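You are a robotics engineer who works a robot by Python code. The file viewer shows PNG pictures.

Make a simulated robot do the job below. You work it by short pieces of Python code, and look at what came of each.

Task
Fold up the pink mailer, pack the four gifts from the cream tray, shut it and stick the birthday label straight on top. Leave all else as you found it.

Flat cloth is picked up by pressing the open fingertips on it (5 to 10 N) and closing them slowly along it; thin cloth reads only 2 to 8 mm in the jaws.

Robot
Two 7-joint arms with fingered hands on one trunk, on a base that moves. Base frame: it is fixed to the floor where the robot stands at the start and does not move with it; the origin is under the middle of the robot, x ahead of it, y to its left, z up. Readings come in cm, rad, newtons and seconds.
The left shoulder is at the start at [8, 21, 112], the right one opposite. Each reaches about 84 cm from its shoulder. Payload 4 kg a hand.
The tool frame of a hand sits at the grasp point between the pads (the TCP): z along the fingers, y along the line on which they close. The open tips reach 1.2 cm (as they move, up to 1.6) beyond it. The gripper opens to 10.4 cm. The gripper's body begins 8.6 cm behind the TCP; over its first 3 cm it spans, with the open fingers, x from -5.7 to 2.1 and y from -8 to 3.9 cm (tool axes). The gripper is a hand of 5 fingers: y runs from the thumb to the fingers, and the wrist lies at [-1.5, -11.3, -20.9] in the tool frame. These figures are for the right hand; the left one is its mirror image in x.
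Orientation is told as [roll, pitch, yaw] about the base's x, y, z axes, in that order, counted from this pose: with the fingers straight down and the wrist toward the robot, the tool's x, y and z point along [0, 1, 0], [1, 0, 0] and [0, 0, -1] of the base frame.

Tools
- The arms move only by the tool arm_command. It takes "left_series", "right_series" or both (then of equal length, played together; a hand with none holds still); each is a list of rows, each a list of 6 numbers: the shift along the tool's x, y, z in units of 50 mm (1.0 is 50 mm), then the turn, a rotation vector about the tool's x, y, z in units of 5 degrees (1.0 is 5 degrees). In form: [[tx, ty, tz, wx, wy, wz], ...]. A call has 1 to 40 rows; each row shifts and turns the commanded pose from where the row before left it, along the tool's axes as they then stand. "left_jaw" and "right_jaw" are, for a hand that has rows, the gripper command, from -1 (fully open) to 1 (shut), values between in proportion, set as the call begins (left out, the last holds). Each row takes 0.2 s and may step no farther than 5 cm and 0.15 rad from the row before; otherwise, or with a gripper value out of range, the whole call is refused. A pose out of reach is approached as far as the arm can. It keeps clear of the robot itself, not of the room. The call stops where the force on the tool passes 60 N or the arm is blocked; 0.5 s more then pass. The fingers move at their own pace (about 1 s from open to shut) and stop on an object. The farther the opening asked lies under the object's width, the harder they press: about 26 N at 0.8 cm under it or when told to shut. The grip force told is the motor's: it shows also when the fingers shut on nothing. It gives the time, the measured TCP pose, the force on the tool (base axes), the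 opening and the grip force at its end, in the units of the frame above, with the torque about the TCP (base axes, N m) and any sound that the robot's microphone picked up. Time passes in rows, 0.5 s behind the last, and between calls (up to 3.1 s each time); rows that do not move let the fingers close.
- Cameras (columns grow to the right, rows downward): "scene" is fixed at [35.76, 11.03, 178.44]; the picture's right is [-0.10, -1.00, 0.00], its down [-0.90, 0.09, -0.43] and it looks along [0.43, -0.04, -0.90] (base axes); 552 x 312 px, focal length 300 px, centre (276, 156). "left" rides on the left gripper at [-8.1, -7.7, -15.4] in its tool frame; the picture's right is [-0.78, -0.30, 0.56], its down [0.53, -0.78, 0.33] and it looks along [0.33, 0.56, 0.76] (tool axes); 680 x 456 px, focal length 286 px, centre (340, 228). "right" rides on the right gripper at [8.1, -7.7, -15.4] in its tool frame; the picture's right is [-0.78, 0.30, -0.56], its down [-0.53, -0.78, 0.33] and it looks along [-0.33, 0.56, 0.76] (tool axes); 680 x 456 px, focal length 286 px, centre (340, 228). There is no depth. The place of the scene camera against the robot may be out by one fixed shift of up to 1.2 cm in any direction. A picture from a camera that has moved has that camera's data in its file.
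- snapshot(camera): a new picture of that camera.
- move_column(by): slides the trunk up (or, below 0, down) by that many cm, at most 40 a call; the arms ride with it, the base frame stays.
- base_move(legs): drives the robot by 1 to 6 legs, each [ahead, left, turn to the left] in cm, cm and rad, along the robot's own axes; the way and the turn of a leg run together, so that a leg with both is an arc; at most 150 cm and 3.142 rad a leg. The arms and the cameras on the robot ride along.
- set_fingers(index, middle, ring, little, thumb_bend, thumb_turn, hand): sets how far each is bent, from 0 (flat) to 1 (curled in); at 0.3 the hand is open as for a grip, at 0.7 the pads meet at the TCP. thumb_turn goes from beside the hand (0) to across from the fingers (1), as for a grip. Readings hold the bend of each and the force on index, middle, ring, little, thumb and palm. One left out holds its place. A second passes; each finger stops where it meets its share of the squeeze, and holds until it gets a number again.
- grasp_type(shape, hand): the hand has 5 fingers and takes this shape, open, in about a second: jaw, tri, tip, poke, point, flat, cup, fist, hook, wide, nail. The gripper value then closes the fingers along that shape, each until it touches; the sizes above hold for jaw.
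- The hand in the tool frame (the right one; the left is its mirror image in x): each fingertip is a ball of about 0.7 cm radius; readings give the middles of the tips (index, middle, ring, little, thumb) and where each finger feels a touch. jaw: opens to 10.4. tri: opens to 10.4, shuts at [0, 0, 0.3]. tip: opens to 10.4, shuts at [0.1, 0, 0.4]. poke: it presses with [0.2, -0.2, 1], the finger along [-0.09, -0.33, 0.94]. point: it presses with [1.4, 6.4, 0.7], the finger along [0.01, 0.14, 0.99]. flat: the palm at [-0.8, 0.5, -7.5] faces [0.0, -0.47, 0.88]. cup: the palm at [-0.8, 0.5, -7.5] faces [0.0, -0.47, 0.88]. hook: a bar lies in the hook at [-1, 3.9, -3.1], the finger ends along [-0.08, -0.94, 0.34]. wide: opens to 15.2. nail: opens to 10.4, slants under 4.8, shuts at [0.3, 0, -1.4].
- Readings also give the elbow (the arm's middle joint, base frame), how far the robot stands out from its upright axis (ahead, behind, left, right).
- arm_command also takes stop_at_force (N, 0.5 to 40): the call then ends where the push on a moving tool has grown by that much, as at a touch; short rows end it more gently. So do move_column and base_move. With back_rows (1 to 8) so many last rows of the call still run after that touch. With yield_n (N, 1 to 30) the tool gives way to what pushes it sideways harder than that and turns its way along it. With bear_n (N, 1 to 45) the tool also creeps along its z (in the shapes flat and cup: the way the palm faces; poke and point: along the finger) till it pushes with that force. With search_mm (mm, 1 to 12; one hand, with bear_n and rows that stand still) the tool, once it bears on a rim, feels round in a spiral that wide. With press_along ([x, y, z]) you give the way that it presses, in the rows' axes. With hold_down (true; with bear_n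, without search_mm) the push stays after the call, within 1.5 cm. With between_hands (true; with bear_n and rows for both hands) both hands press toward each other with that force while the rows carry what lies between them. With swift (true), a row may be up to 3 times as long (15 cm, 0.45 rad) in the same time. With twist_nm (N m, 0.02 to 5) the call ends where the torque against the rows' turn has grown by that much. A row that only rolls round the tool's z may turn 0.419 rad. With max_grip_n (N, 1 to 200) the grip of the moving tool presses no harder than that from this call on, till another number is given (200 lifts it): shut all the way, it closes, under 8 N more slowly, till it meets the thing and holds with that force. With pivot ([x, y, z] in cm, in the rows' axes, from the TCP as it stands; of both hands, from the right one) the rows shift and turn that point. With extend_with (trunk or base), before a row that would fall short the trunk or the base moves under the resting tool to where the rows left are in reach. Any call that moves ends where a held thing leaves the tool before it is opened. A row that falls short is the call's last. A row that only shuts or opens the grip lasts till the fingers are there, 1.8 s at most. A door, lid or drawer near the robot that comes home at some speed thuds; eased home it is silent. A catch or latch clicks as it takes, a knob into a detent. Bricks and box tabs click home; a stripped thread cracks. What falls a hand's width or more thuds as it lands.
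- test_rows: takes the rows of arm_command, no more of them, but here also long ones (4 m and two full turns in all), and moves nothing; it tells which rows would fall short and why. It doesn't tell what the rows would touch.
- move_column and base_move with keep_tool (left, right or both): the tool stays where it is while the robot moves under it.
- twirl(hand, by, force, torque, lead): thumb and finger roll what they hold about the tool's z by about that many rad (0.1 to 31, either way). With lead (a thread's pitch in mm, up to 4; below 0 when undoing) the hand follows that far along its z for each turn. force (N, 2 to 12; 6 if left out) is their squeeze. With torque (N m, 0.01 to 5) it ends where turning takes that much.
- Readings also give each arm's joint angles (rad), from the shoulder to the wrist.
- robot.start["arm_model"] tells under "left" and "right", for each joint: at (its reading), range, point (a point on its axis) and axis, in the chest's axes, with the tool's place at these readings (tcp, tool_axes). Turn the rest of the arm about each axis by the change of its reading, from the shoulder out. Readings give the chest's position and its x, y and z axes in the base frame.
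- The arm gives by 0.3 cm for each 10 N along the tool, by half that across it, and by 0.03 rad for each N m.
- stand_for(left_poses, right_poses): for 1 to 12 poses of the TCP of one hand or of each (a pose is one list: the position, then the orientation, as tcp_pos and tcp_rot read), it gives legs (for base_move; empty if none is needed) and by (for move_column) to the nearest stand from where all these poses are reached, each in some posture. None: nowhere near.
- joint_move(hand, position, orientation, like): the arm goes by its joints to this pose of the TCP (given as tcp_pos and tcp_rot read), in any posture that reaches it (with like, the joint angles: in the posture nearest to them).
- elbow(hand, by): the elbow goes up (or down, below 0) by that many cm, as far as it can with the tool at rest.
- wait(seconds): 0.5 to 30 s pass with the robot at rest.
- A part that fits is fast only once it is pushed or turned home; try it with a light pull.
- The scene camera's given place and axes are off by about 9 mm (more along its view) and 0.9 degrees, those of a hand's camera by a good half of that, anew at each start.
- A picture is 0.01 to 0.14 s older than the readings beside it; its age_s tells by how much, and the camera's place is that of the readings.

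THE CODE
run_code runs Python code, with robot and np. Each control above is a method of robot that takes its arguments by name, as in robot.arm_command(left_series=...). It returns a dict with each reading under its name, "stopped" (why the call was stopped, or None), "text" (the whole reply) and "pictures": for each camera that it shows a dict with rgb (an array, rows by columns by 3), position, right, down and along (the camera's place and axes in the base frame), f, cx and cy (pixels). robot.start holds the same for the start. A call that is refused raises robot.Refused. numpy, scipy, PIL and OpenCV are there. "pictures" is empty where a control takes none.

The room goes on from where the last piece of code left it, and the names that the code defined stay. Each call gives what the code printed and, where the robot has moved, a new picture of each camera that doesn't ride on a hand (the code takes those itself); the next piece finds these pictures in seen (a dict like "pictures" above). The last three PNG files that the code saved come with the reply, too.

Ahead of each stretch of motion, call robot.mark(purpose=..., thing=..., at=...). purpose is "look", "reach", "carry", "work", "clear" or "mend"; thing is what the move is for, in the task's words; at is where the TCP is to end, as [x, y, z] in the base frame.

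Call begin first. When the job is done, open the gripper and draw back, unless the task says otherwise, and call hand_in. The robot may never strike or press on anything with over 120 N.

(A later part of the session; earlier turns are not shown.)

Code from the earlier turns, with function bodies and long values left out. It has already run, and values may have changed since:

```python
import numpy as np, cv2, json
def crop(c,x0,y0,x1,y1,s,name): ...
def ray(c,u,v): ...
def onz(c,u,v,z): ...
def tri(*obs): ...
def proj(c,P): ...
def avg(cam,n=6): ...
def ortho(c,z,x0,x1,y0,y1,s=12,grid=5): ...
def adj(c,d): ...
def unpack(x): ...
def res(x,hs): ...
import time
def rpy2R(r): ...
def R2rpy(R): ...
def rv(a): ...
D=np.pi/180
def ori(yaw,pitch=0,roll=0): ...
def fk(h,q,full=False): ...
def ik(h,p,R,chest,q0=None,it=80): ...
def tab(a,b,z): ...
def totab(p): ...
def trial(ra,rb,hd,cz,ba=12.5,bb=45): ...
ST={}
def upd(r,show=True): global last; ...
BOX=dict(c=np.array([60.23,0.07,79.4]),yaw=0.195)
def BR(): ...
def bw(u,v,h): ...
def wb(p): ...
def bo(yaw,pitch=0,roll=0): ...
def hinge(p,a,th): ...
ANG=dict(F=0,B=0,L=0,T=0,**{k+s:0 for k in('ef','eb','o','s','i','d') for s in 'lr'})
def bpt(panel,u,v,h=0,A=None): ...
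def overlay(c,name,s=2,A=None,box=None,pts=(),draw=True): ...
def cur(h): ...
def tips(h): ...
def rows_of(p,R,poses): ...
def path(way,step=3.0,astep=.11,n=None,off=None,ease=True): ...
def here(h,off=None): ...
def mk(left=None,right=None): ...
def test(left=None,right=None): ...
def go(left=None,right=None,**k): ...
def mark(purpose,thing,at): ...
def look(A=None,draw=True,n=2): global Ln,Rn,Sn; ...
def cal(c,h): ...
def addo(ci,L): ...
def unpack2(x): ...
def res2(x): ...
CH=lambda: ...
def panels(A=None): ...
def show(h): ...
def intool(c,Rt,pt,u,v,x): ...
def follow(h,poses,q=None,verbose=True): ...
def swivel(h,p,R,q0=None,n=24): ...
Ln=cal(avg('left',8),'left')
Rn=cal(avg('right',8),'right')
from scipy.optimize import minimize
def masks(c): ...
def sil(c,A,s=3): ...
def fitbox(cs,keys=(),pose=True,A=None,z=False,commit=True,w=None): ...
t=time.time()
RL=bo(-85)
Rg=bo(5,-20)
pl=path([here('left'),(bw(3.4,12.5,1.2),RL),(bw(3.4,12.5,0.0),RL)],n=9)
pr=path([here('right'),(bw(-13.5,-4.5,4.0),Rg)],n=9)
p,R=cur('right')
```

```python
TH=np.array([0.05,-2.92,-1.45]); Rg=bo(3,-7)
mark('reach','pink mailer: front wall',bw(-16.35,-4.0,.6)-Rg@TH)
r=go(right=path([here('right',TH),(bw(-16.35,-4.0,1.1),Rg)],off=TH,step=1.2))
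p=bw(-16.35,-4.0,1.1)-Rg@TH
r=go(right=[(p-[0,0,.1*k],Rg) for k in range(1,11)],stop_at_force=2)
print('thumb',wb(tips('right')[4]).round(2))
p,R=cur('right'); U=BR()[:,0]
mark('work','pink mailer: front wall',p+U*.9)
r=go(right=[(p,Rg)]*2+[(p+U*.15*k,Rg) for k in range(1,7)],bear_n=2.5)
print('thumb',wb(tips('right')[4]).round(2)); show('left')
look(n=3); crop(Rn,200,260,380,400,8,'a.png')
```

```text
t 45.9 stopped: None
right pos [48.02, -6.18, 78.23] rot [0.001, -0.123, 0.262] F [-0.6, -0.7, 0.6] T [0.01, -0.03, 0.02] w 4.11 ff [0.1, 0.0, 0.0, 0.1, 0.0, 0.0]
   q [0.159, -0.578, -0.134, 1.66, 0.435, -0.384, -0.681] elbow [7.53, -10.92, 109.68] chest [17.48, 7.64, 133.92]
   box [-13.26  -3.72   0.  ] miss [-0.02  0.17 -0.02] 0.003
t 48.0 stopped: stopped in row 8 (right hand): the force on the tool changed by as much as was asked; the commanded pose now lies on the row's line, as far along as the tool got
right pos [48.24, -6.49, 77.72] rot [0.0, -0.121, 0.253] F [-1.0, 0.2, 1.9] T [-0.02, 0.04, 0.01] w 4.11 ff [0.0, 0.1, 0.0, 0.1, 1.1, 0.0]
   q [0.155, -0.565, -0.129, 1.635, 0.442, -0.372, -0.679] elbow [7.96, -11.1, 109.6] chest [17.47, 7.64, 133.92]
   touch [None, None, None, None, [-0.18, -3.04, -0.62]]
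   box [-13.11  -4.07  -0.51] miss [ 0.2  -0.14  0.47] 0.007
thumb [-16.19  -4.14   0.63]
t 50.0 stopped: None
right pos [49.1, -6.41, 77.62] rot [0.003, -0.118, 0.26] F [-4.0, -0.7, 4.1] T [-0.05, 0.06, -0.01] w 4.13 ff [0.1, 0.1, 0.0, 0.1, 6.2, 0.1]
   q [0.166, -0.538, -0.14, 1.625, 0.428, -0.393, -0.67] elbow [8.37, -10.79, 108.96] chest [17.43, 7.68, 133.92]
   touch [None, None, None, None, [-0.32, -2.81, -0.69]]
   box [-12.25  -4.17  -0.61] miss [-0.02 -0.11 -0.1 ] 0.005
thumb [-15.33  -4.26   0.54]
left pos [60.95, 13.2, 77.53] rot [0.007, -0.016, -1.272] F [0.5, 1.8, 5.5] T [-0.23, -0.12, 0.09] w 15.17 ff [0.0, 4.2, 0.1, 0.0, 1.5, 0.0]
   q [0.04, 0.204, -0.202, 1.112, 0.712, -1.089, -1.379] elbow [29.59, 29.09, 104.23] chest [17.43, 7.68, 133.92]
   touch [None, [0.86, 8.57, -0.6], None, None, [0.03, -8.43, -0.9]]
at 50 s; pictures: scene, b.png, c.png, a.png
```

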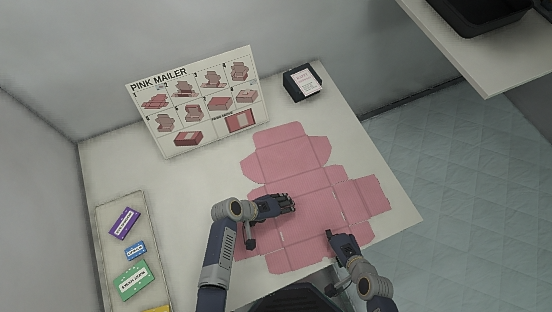

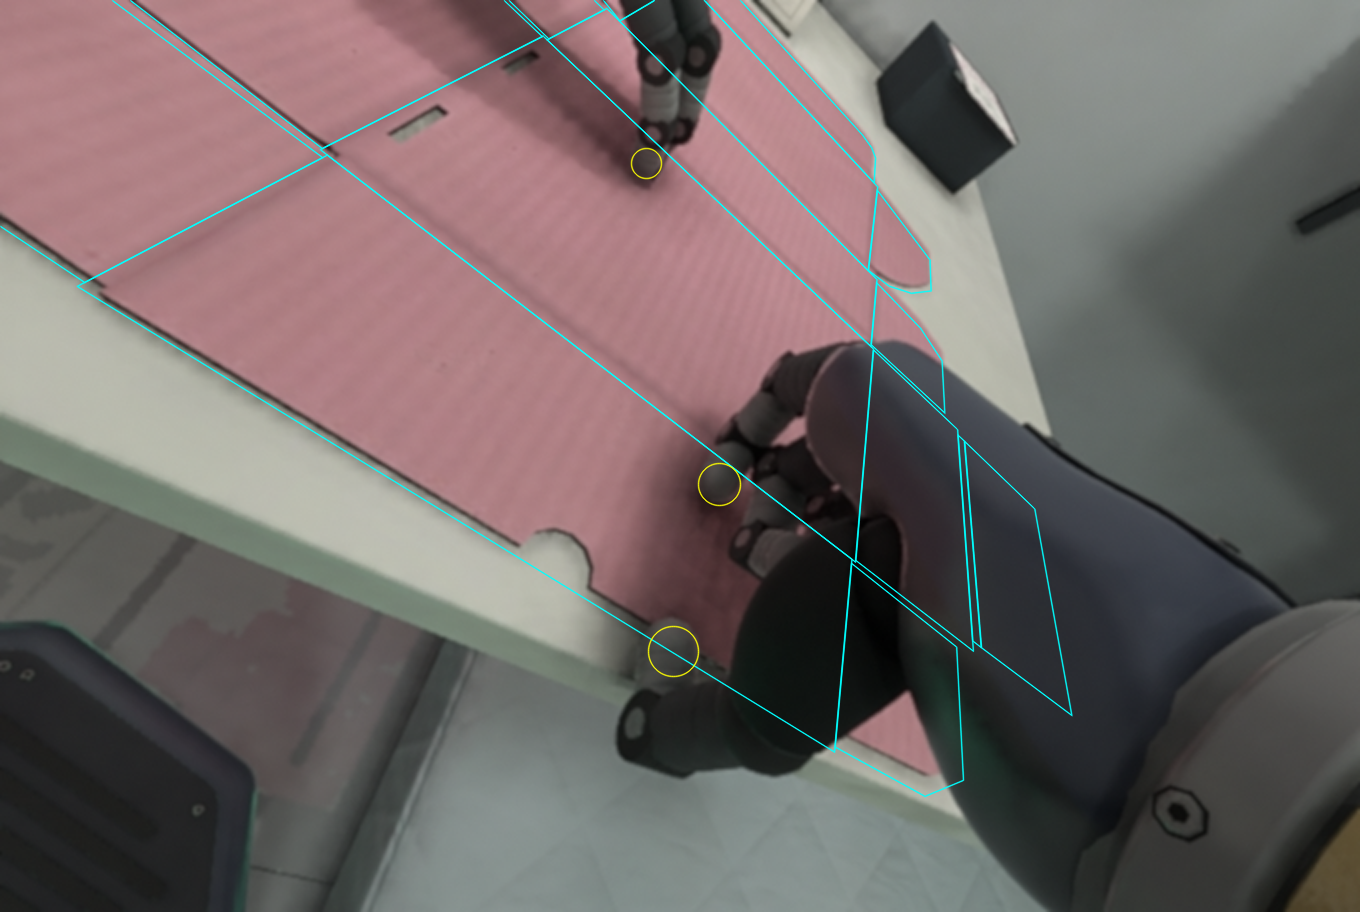

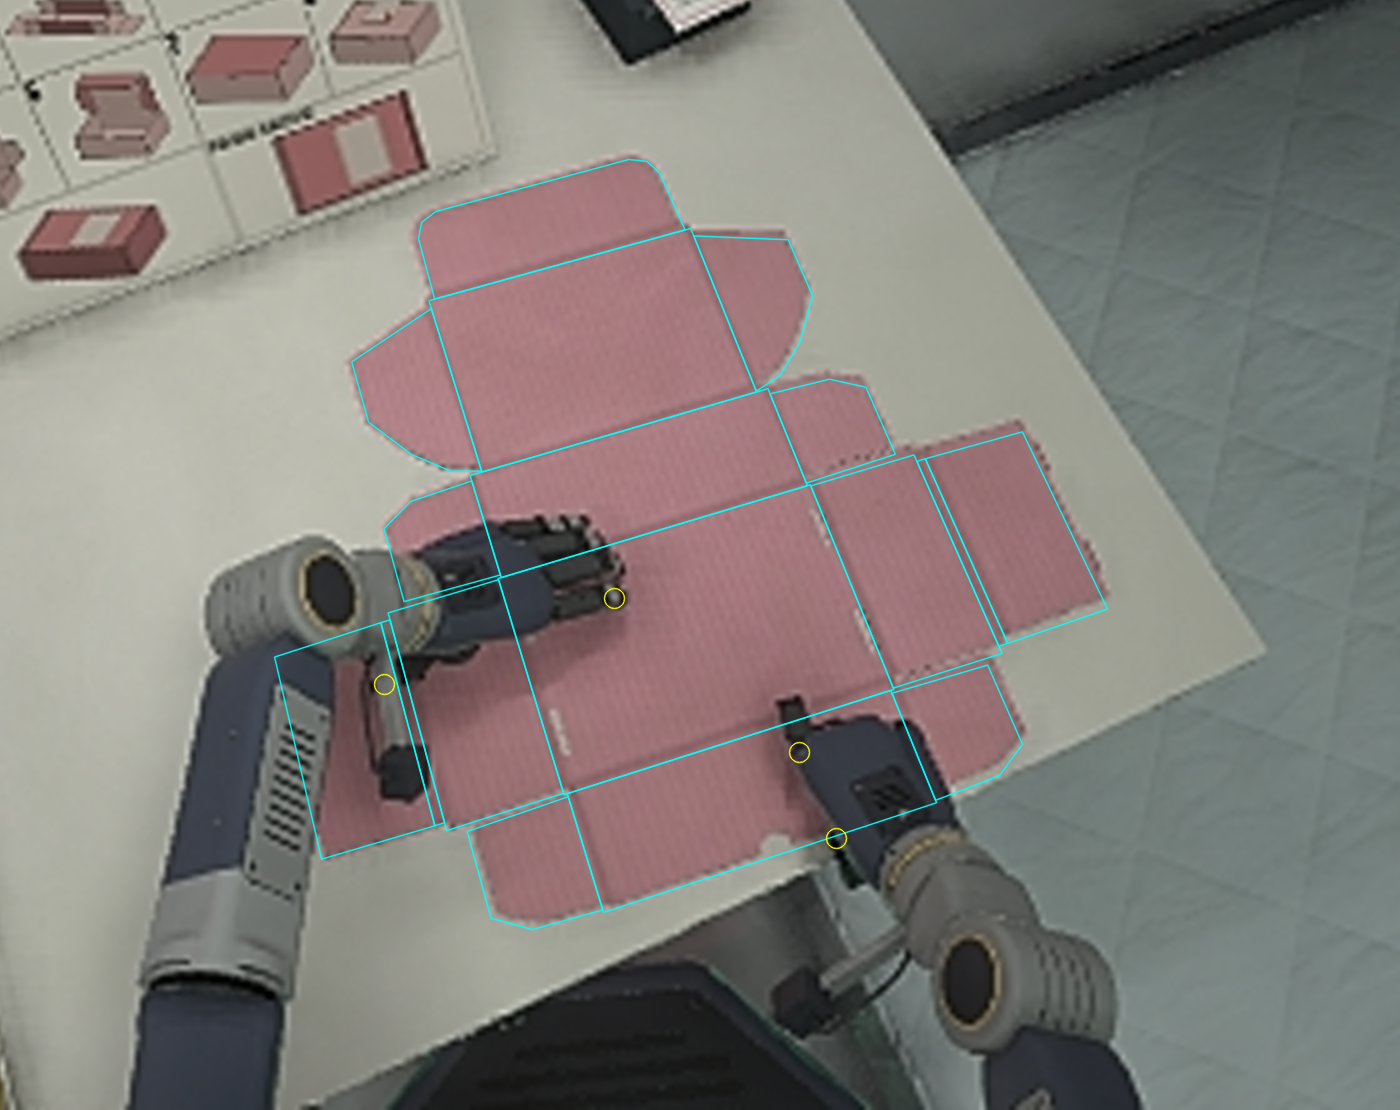

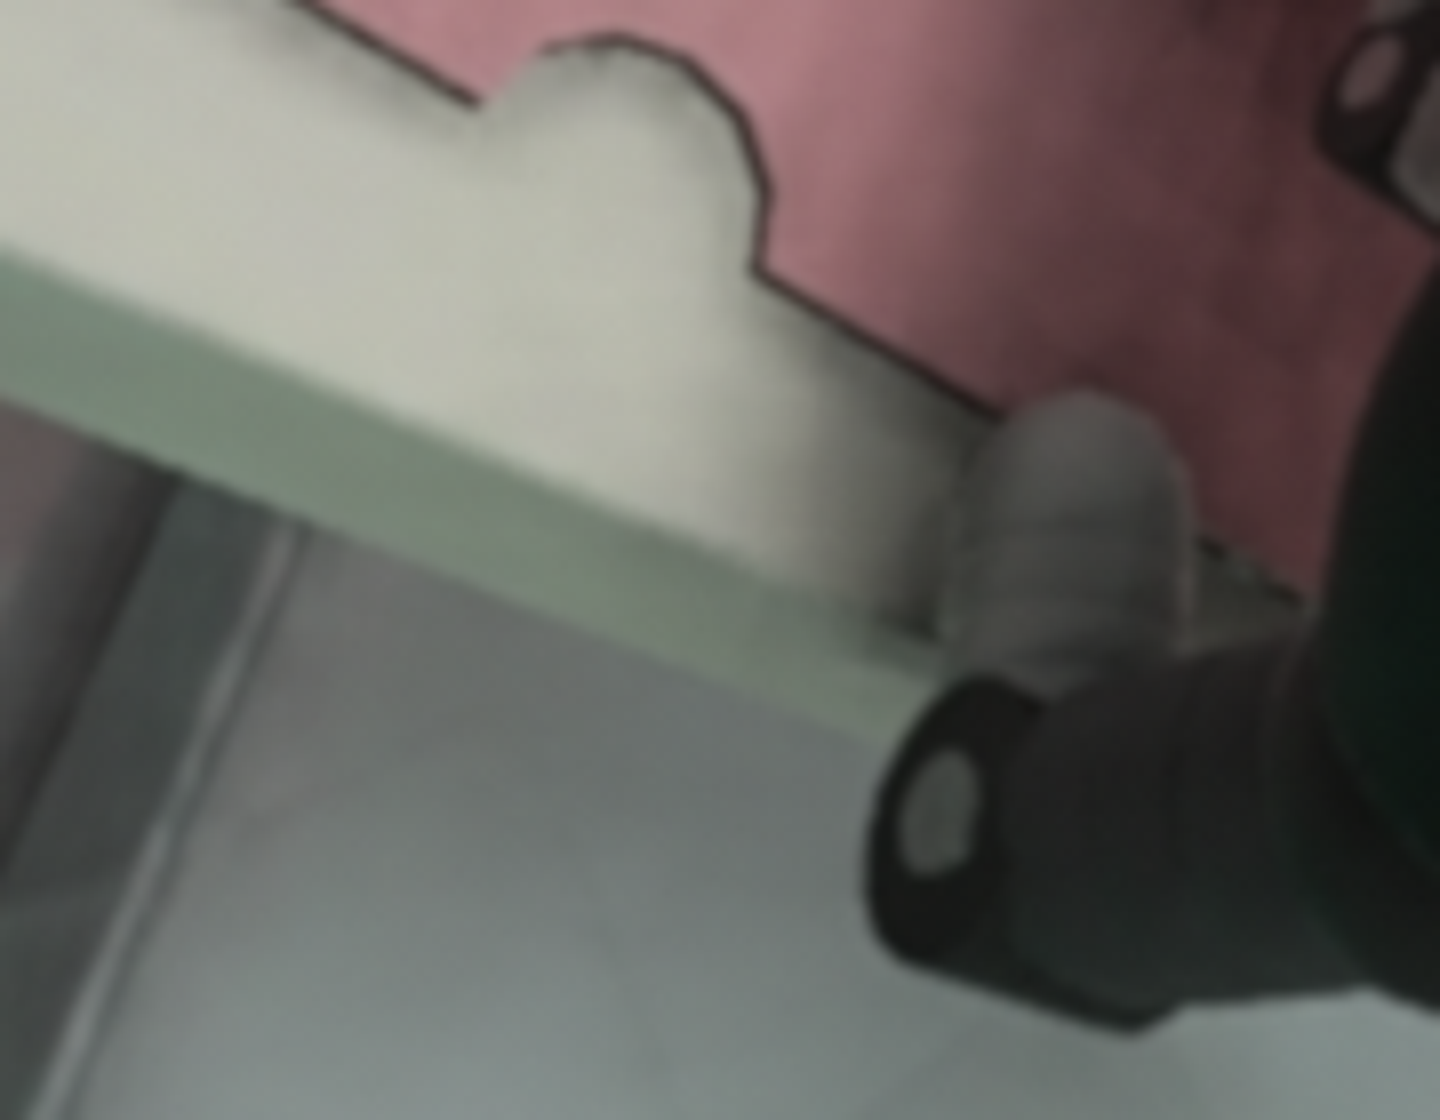

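```python
fitbox([Rn,Sn,Ln],w=[1,2,.5])
p,R=cur('right'); U=BR()[:,0]; Z=np.array([0,0,1.])
def arcF(p,th0,th1,r0,r1,n):
    out=[]
    for k in range(1,n+1):
        th=(th0+(th1-th0)*k/n)*D; rr=r0+(r1-r0)*k/n
        out.append((p+U*(r0*np.cos(th0*D)-rr*np.cos(th))+Z*(rr*np.sin(th)-r0*np.sin(th0*D)),Rg))
    return out
ps=arcF(p,0,24,7.65,7.4,8)
mark('work','pink mailer: front wall',ps[-1][0])
r=go(right=ps)
look(n=3,A=dict(F=24))
```

```text
cost 14848 -> 11095 c [60.65  0.1  78.23] yaw 0.218 {}
t 52.1 stopped: None
right pos [50.12, -6.05, 80.56] rot [-0.002, -0.127, 0.26] F [0.6, 0.6, 0.5] T [0.01, 0.02, 0.01] w 4.24 ff [0.0, 0.1, 0.0, 0.0, 0.0, 0.0]
   q [0.225, -0.552, -0.182, 1.731, 0.347, -0.478, -0.618] elbow [8.29, -9.88, 109.25] chest [17.52, 7.68, 133.92]
   box [-11.62  -3.73   2.33] miss [ 0.15  0.17 -0.07] 0.005
at 52 s; pictures: scene, a.png, b.png, c.png
```

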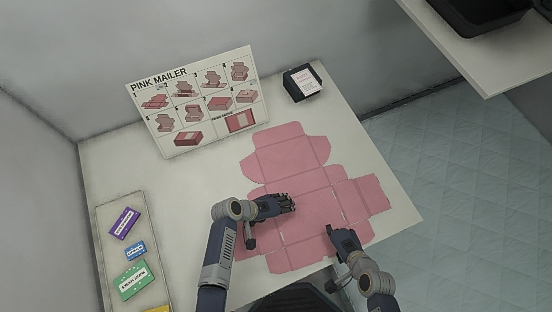

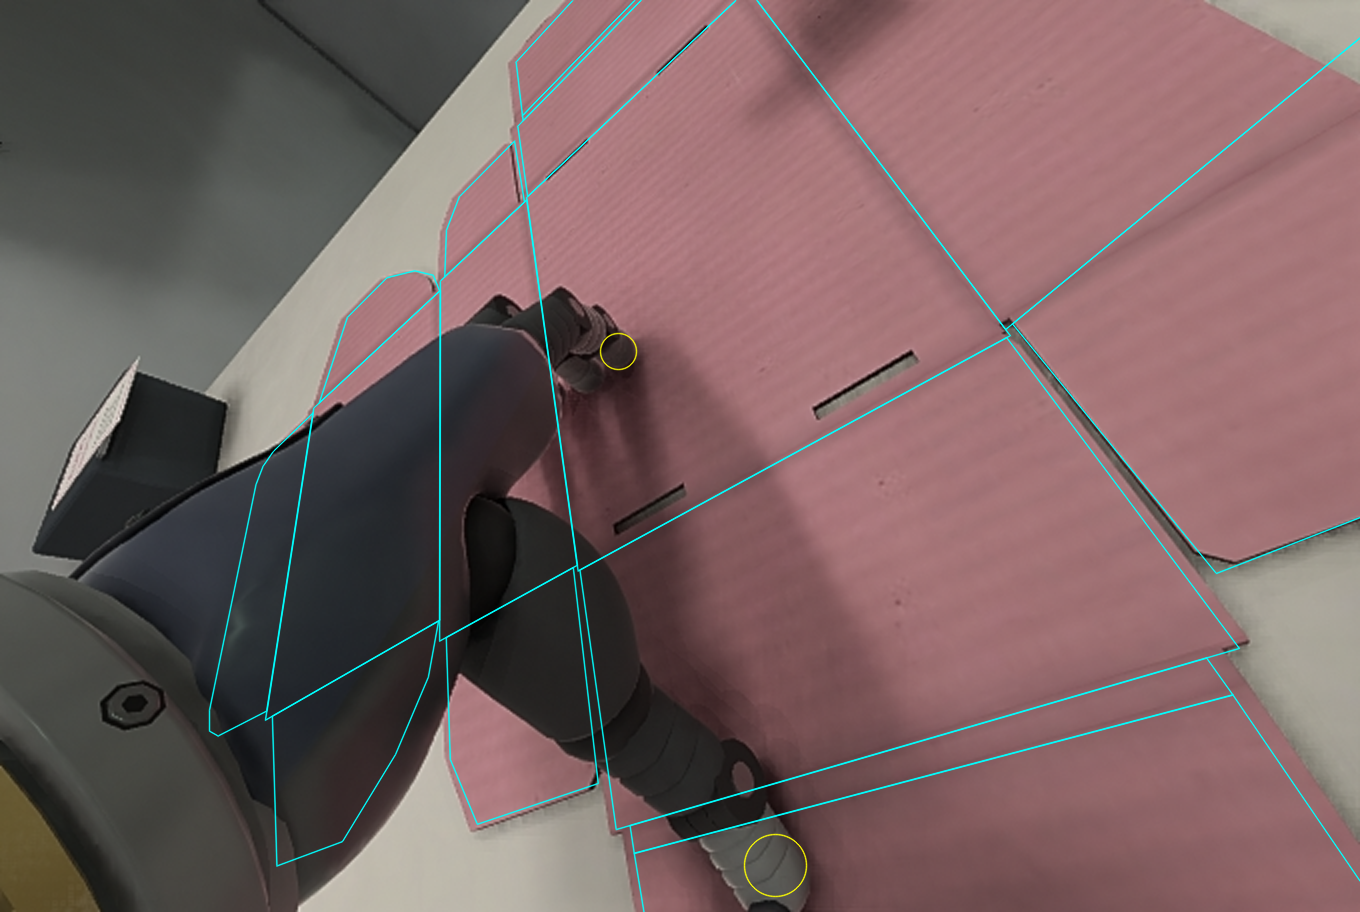

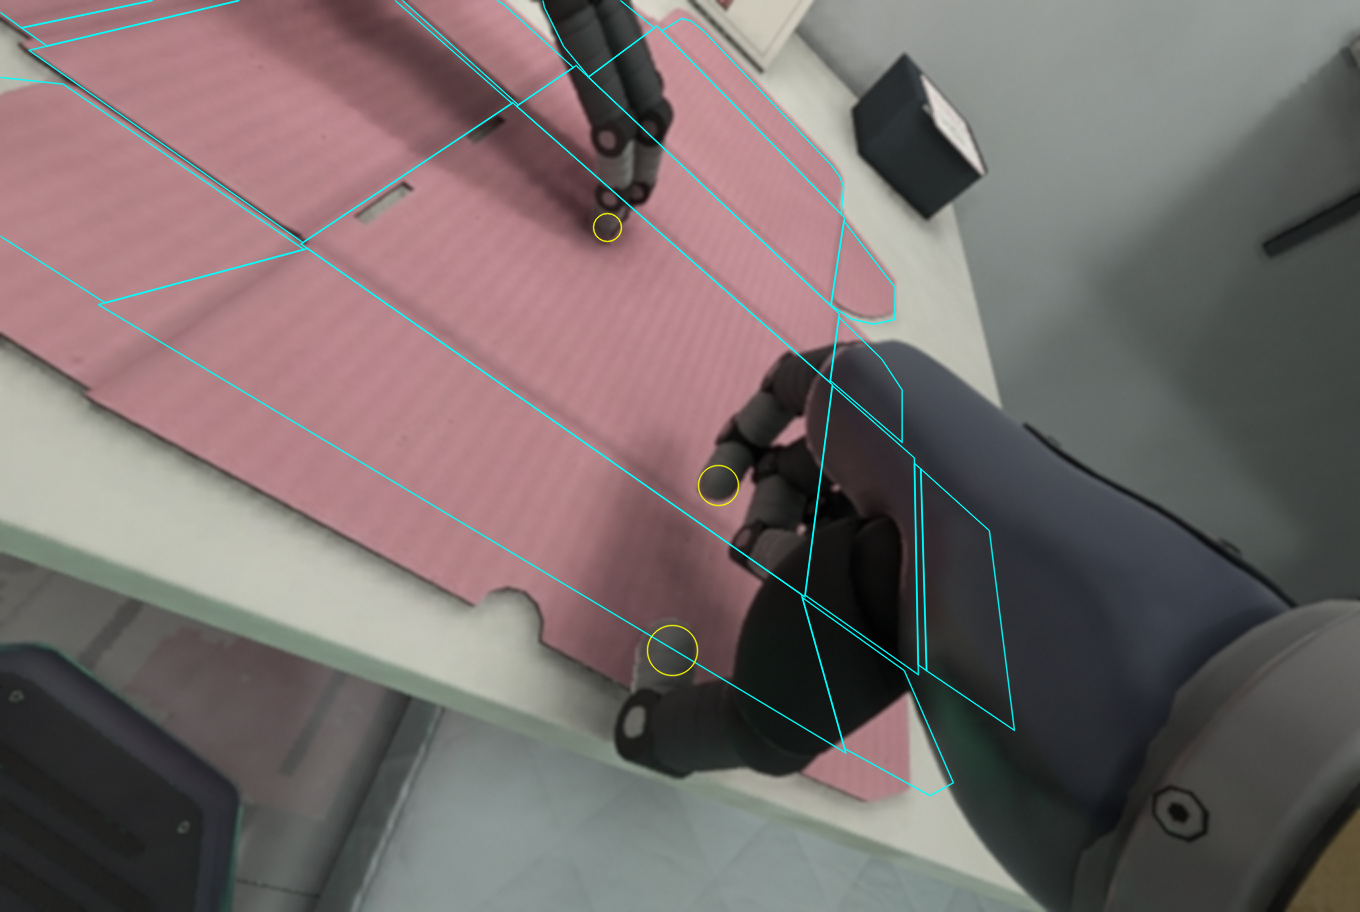

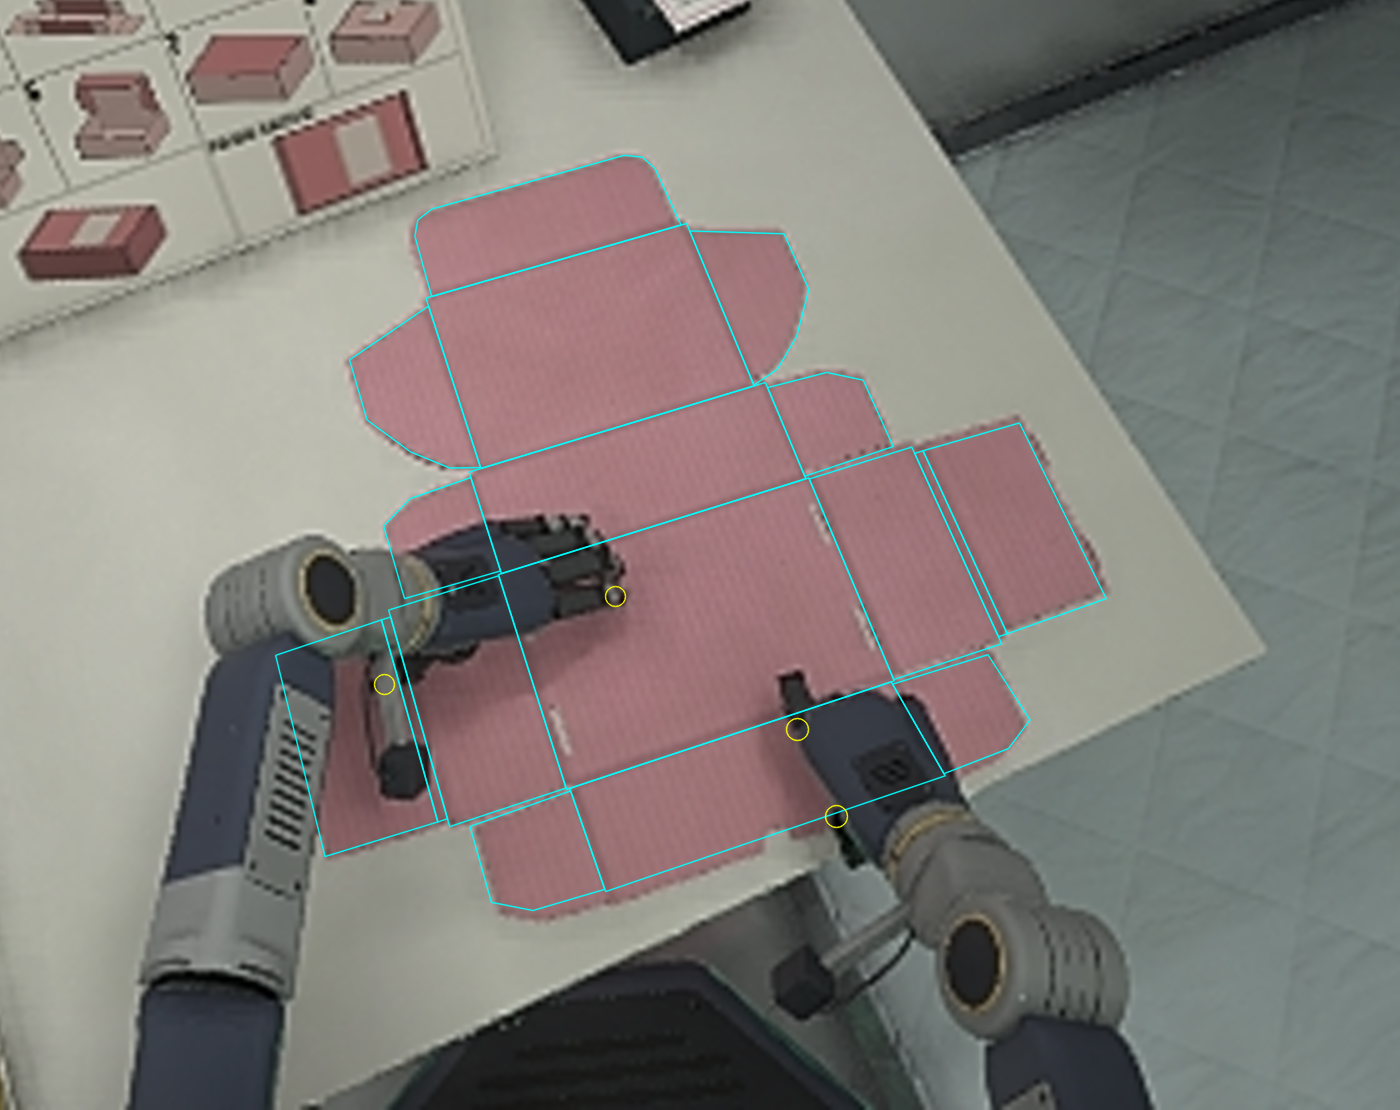

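```python
fitbox([Rn,Sn,Ln],w=[1,2,.5],keys=['F'])
ANG['F']=0
eu=np.mean([wb(onz(Rn,u/2,v/2,78.15))[0] for u,v in[(473,604),(545,643),(620,684)]]); print('edge u',eu)
Rg=bo(0,1.5)
mark('mend','pink mailer: front wall',bw(eu-1.15,-4.0,.6)-Rg@TH)
r=upd(robot.set_fingers(index=0.0,hand='right')); print(ST['right_fingertips'])
TH=np.array(ST['right_fingertips'][4])
p,R=cur('left'); r=go(left=[(p,R)]*3,bear_n=13,hold_down=True)
r=go(right=path([here('right',TH),(bw(eu-1.15,-4.0,1.0),Rg)],off=TH,step=1.2))
p=bw(eu-1.15,-4.0,1.0)-Rg@TH
r=go(right=[(p-[0,0,.1*k],Rg) for k in range(1,9)],stop_at_force=2)
print('thumb',wb(tips('right')[4]).round(2),'index',wb(tips('right')[0]).round(2))
look(n=3); crop(Rn,200,260,380,400,8,'a.png')
```

```text
cost 13151 -> 11090 c [60.68  0.18 78.23] yaw 0.230 {'F': np.float64(3.1)}
edge u -14.932581855503358
t 53.4 stopped: None
[[0.94, 5.24, -0.72], [-0.91, -0.4, -4.74], [-2.52, -0.7, -5.52], [-3.58, -0.74, -6.02], [0.07, -2.92, -1.5]]
t 54.5 stopped: None
left pos [61.02, 13.14, 77.51] rot [0.011, -0.018, -1.268] F [-0.2, 0.9, 12.1] T [-0.16, -0.11, 0.12] w 15.17 ff [0.1, 7.2, 0.1, 0.1, 4.9, 0.0]
   q [0.04, 0.204, -0.202, 1.108, 0.716, -1.082, -1.382] elbow [29.59, 29.09, 104.23] chest [17.4, 7.7, 133.86]
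   touch [None, [0.83, 8.81, -0.69], None, None, [0.07, -8.47, -1.03]]
   box [ 3.28 12.55 -0.72] miss [-0.03  0.02  0.06] 0.007
t 55.8 stopped: None
right pos [48.6, -6.81, 77.7] rot [0.003, 0.025, 0.232] F [0.6, 0.0, 0.8] T [0.02, -0.02, -0.01] w 10.85 ff [0.1, 0.0, 0.0, 0.0, 0.0, 0.1]
   q [0.344, -0.503, -0.251, 1.663, 0.187, -0.606, -0.513] elbow [10.1, -8.47, 108.48] chest [17.4, 7.7, 133.86]
   box [-13.36  -4.04  -0.53] miss [-0.16 -0.01  0.05] 0.004
t 57.5 stopped: stopped in row 6 (right hand): the force on the tool changed by as much as was asked; the commanded pose now lies on the row's line, as far along as the tool got
right pos [48.85, -6.89, 77.34] rot [-0.007, 0.031, 0.23] F [0.2, -0.2, 0.6] T [-0.02, 0.02, 0.02] w 11.14 ff [0.1, 0.0, 0.0, 0.0, 0.6, 0.1]
   q [0.351, -0.492, -0.262, 1.646, 0.169, -0.597, -0.503] elbow [10.43, -8.12, 108.02] chest [17.39, 7.69, 133.86]
   touch [None, None, None, None, [-0.15, -2.4, -0.68]]
   box [-13.13  -4.18  -0.89] miss [ 0.09 -0.09  0.49] 0.008
thumb [-16.01  -4.1    0.7 ] index [-3.5  -2.88  1.35]
at 58 s; pictures: scene, b.png, c.png, a.png
```

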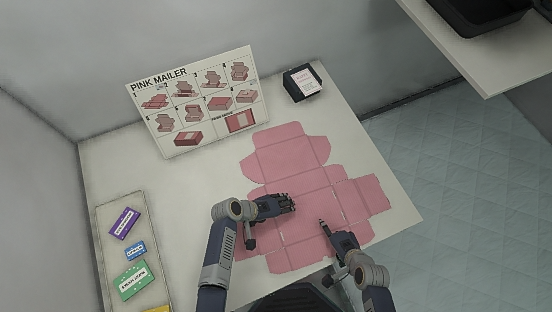

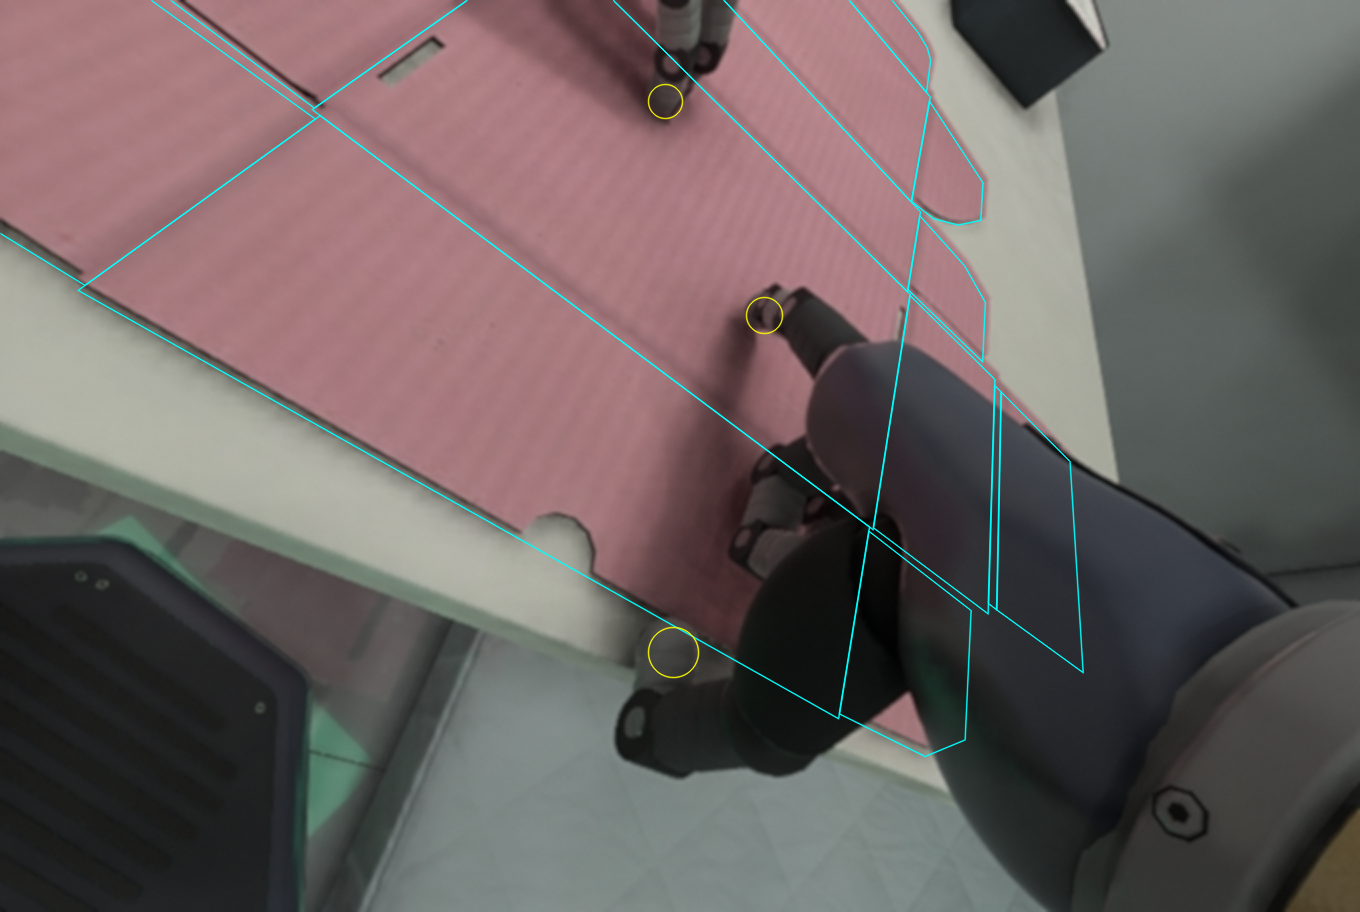

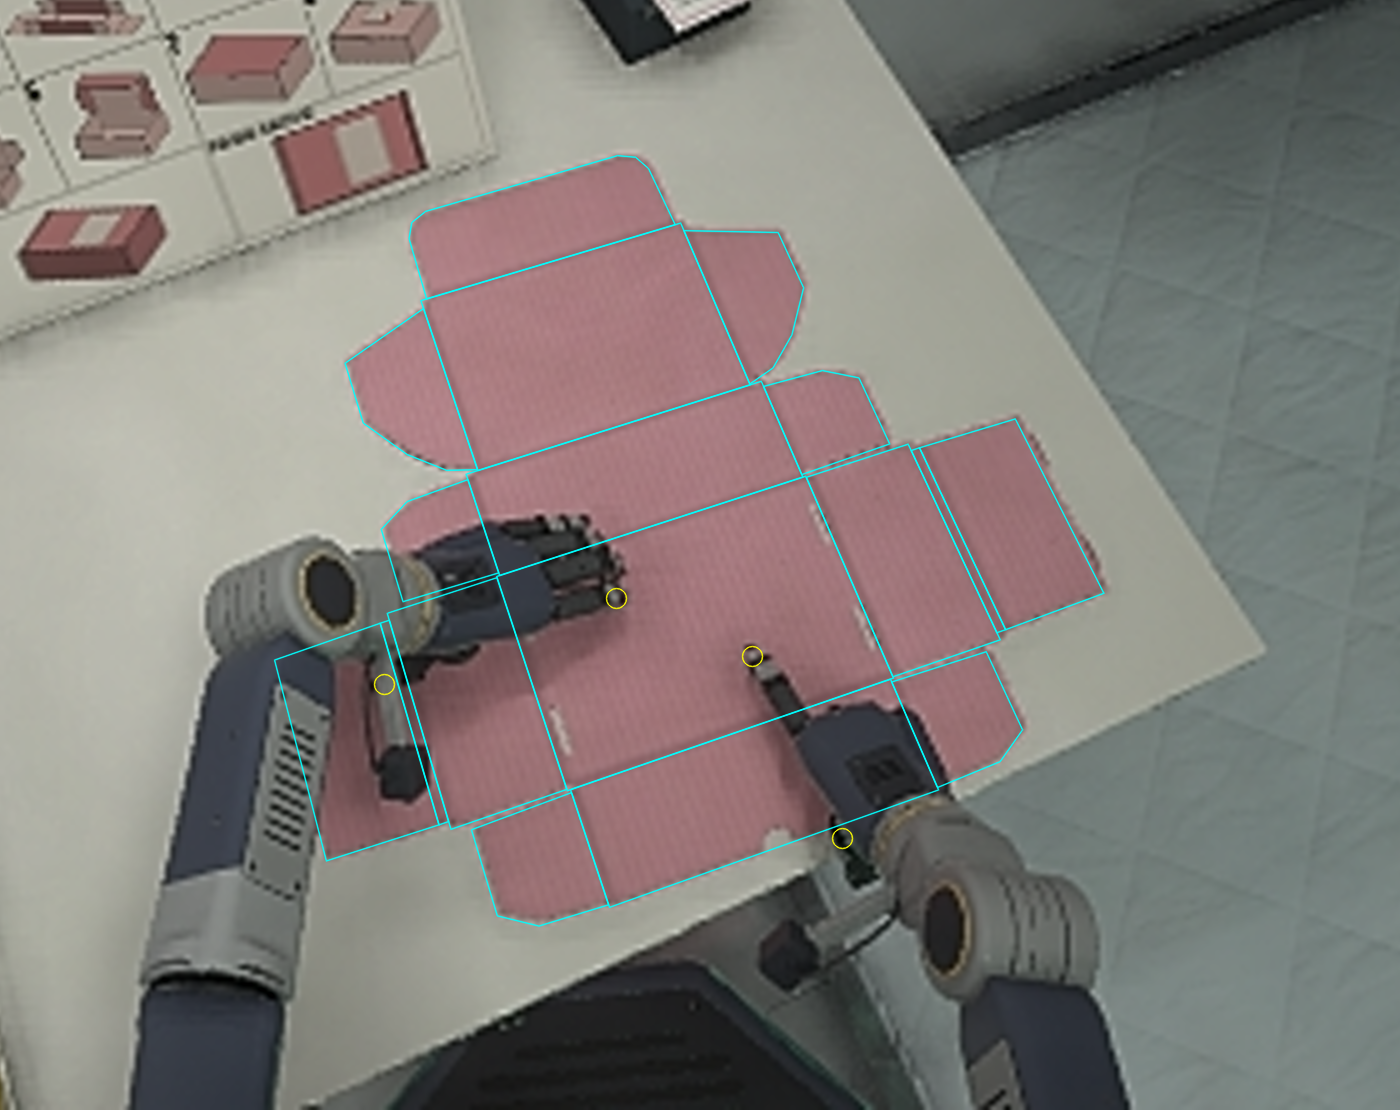

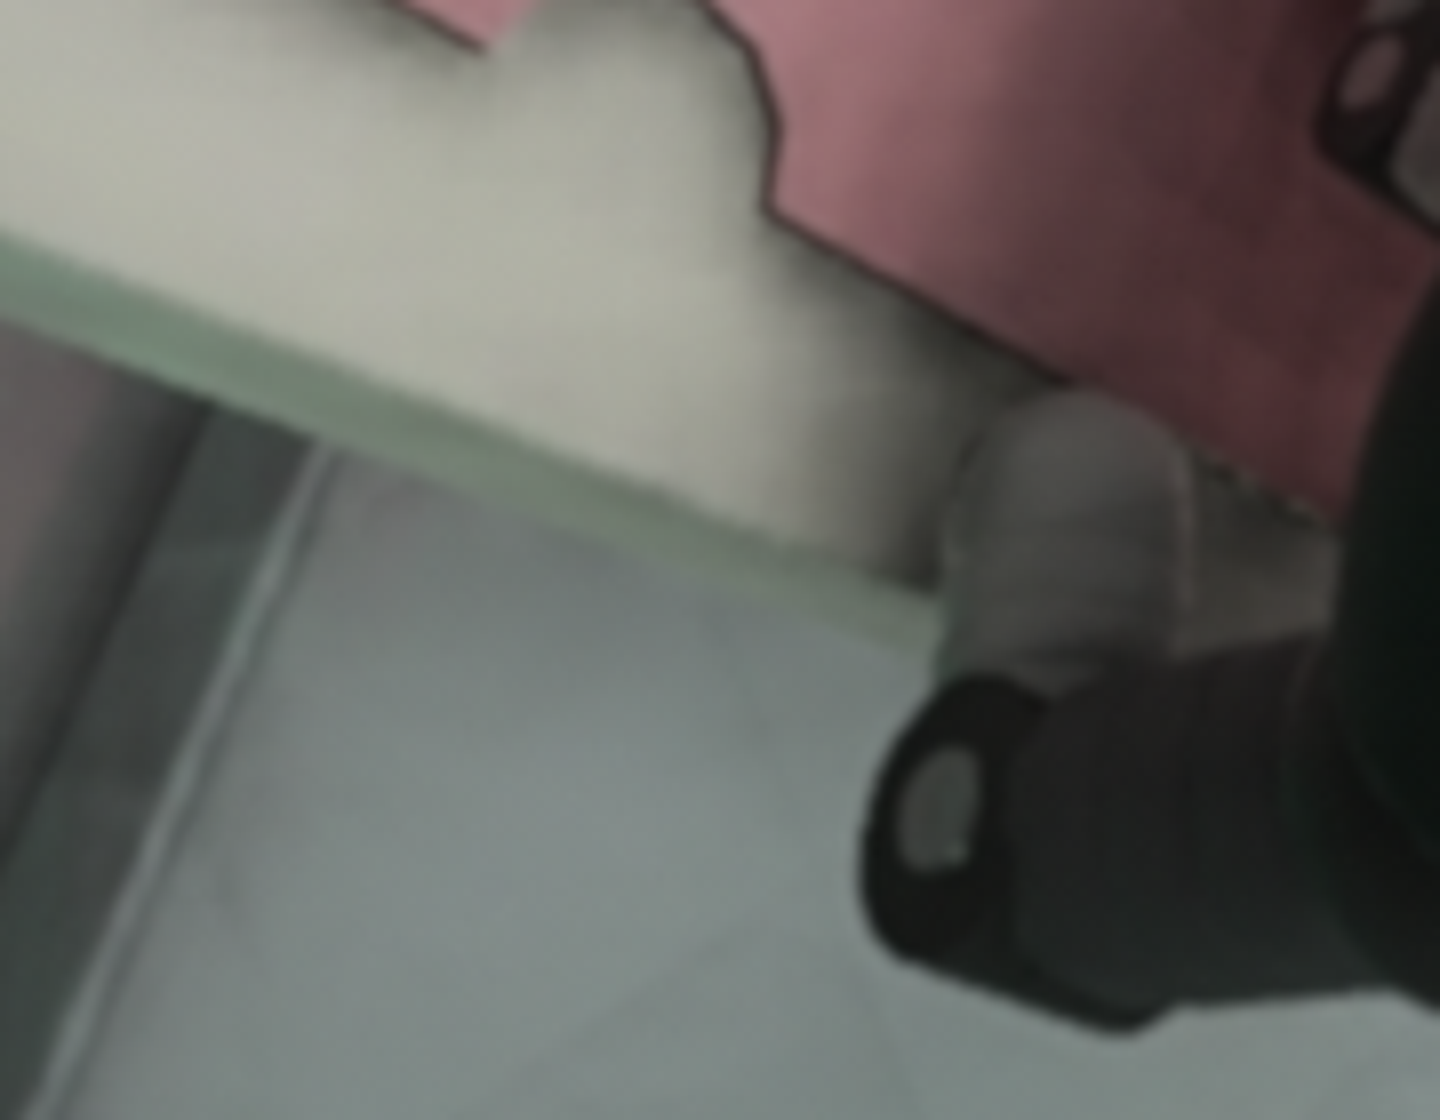

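```python
print(ST['right_fingertips'])
p,R=cur('right'); U=BR()[:,0]
mark('work','pink mailer: front wall',p+U*.9)
r=go(right=[(p+U*.1*k,R) for k in range(1,11)],stop_at_force=3)
print('thumb',wb(tips('right')[4]).round(2))
look(n=3); crop(Rn,200,260,380,400,8,'a.png')
```

```text
[[1.28, 9.56, -2.55], [-0.91, -0.4, -4.74], [-2.52, -0.7, -5.52], [-3.58, -0.74, -6.02], [0.07, -2.92, -1.5]]
t 59.8 stopped: stopped in row 9 (right hand): the force on the tool changed by as much as was asked; the commanded pose now lies on the row's line, as far along as the tool got
right pos [49.27, -6.82, 77.37] rot [-0.005, 0.028, 0.231] F [-2.0, -0.7, 2.0] T [-0.01, 0.04, -0.01] w 11.17 ff [0.0, 0.1, 0.1, 0.1, 3.1, 0.1]
   q [0.358, -0.476, -0.274, 1.641, 0.157, -0.606, -0.489] elbow [10.87, -8.68, 108.0] chest [17.36, 7.68, 133.86]
   touch [None, None, None, None, [-0.04, -2.42, -0.86]]
   box [-12.71  -4.21  -0.86] miss [-0.55 -0.16  0.03] 0.004
thumb [-15.64  -4.13   0.8 ]
at 60 s; pictures: scene, b.png, c.png, a.png
```

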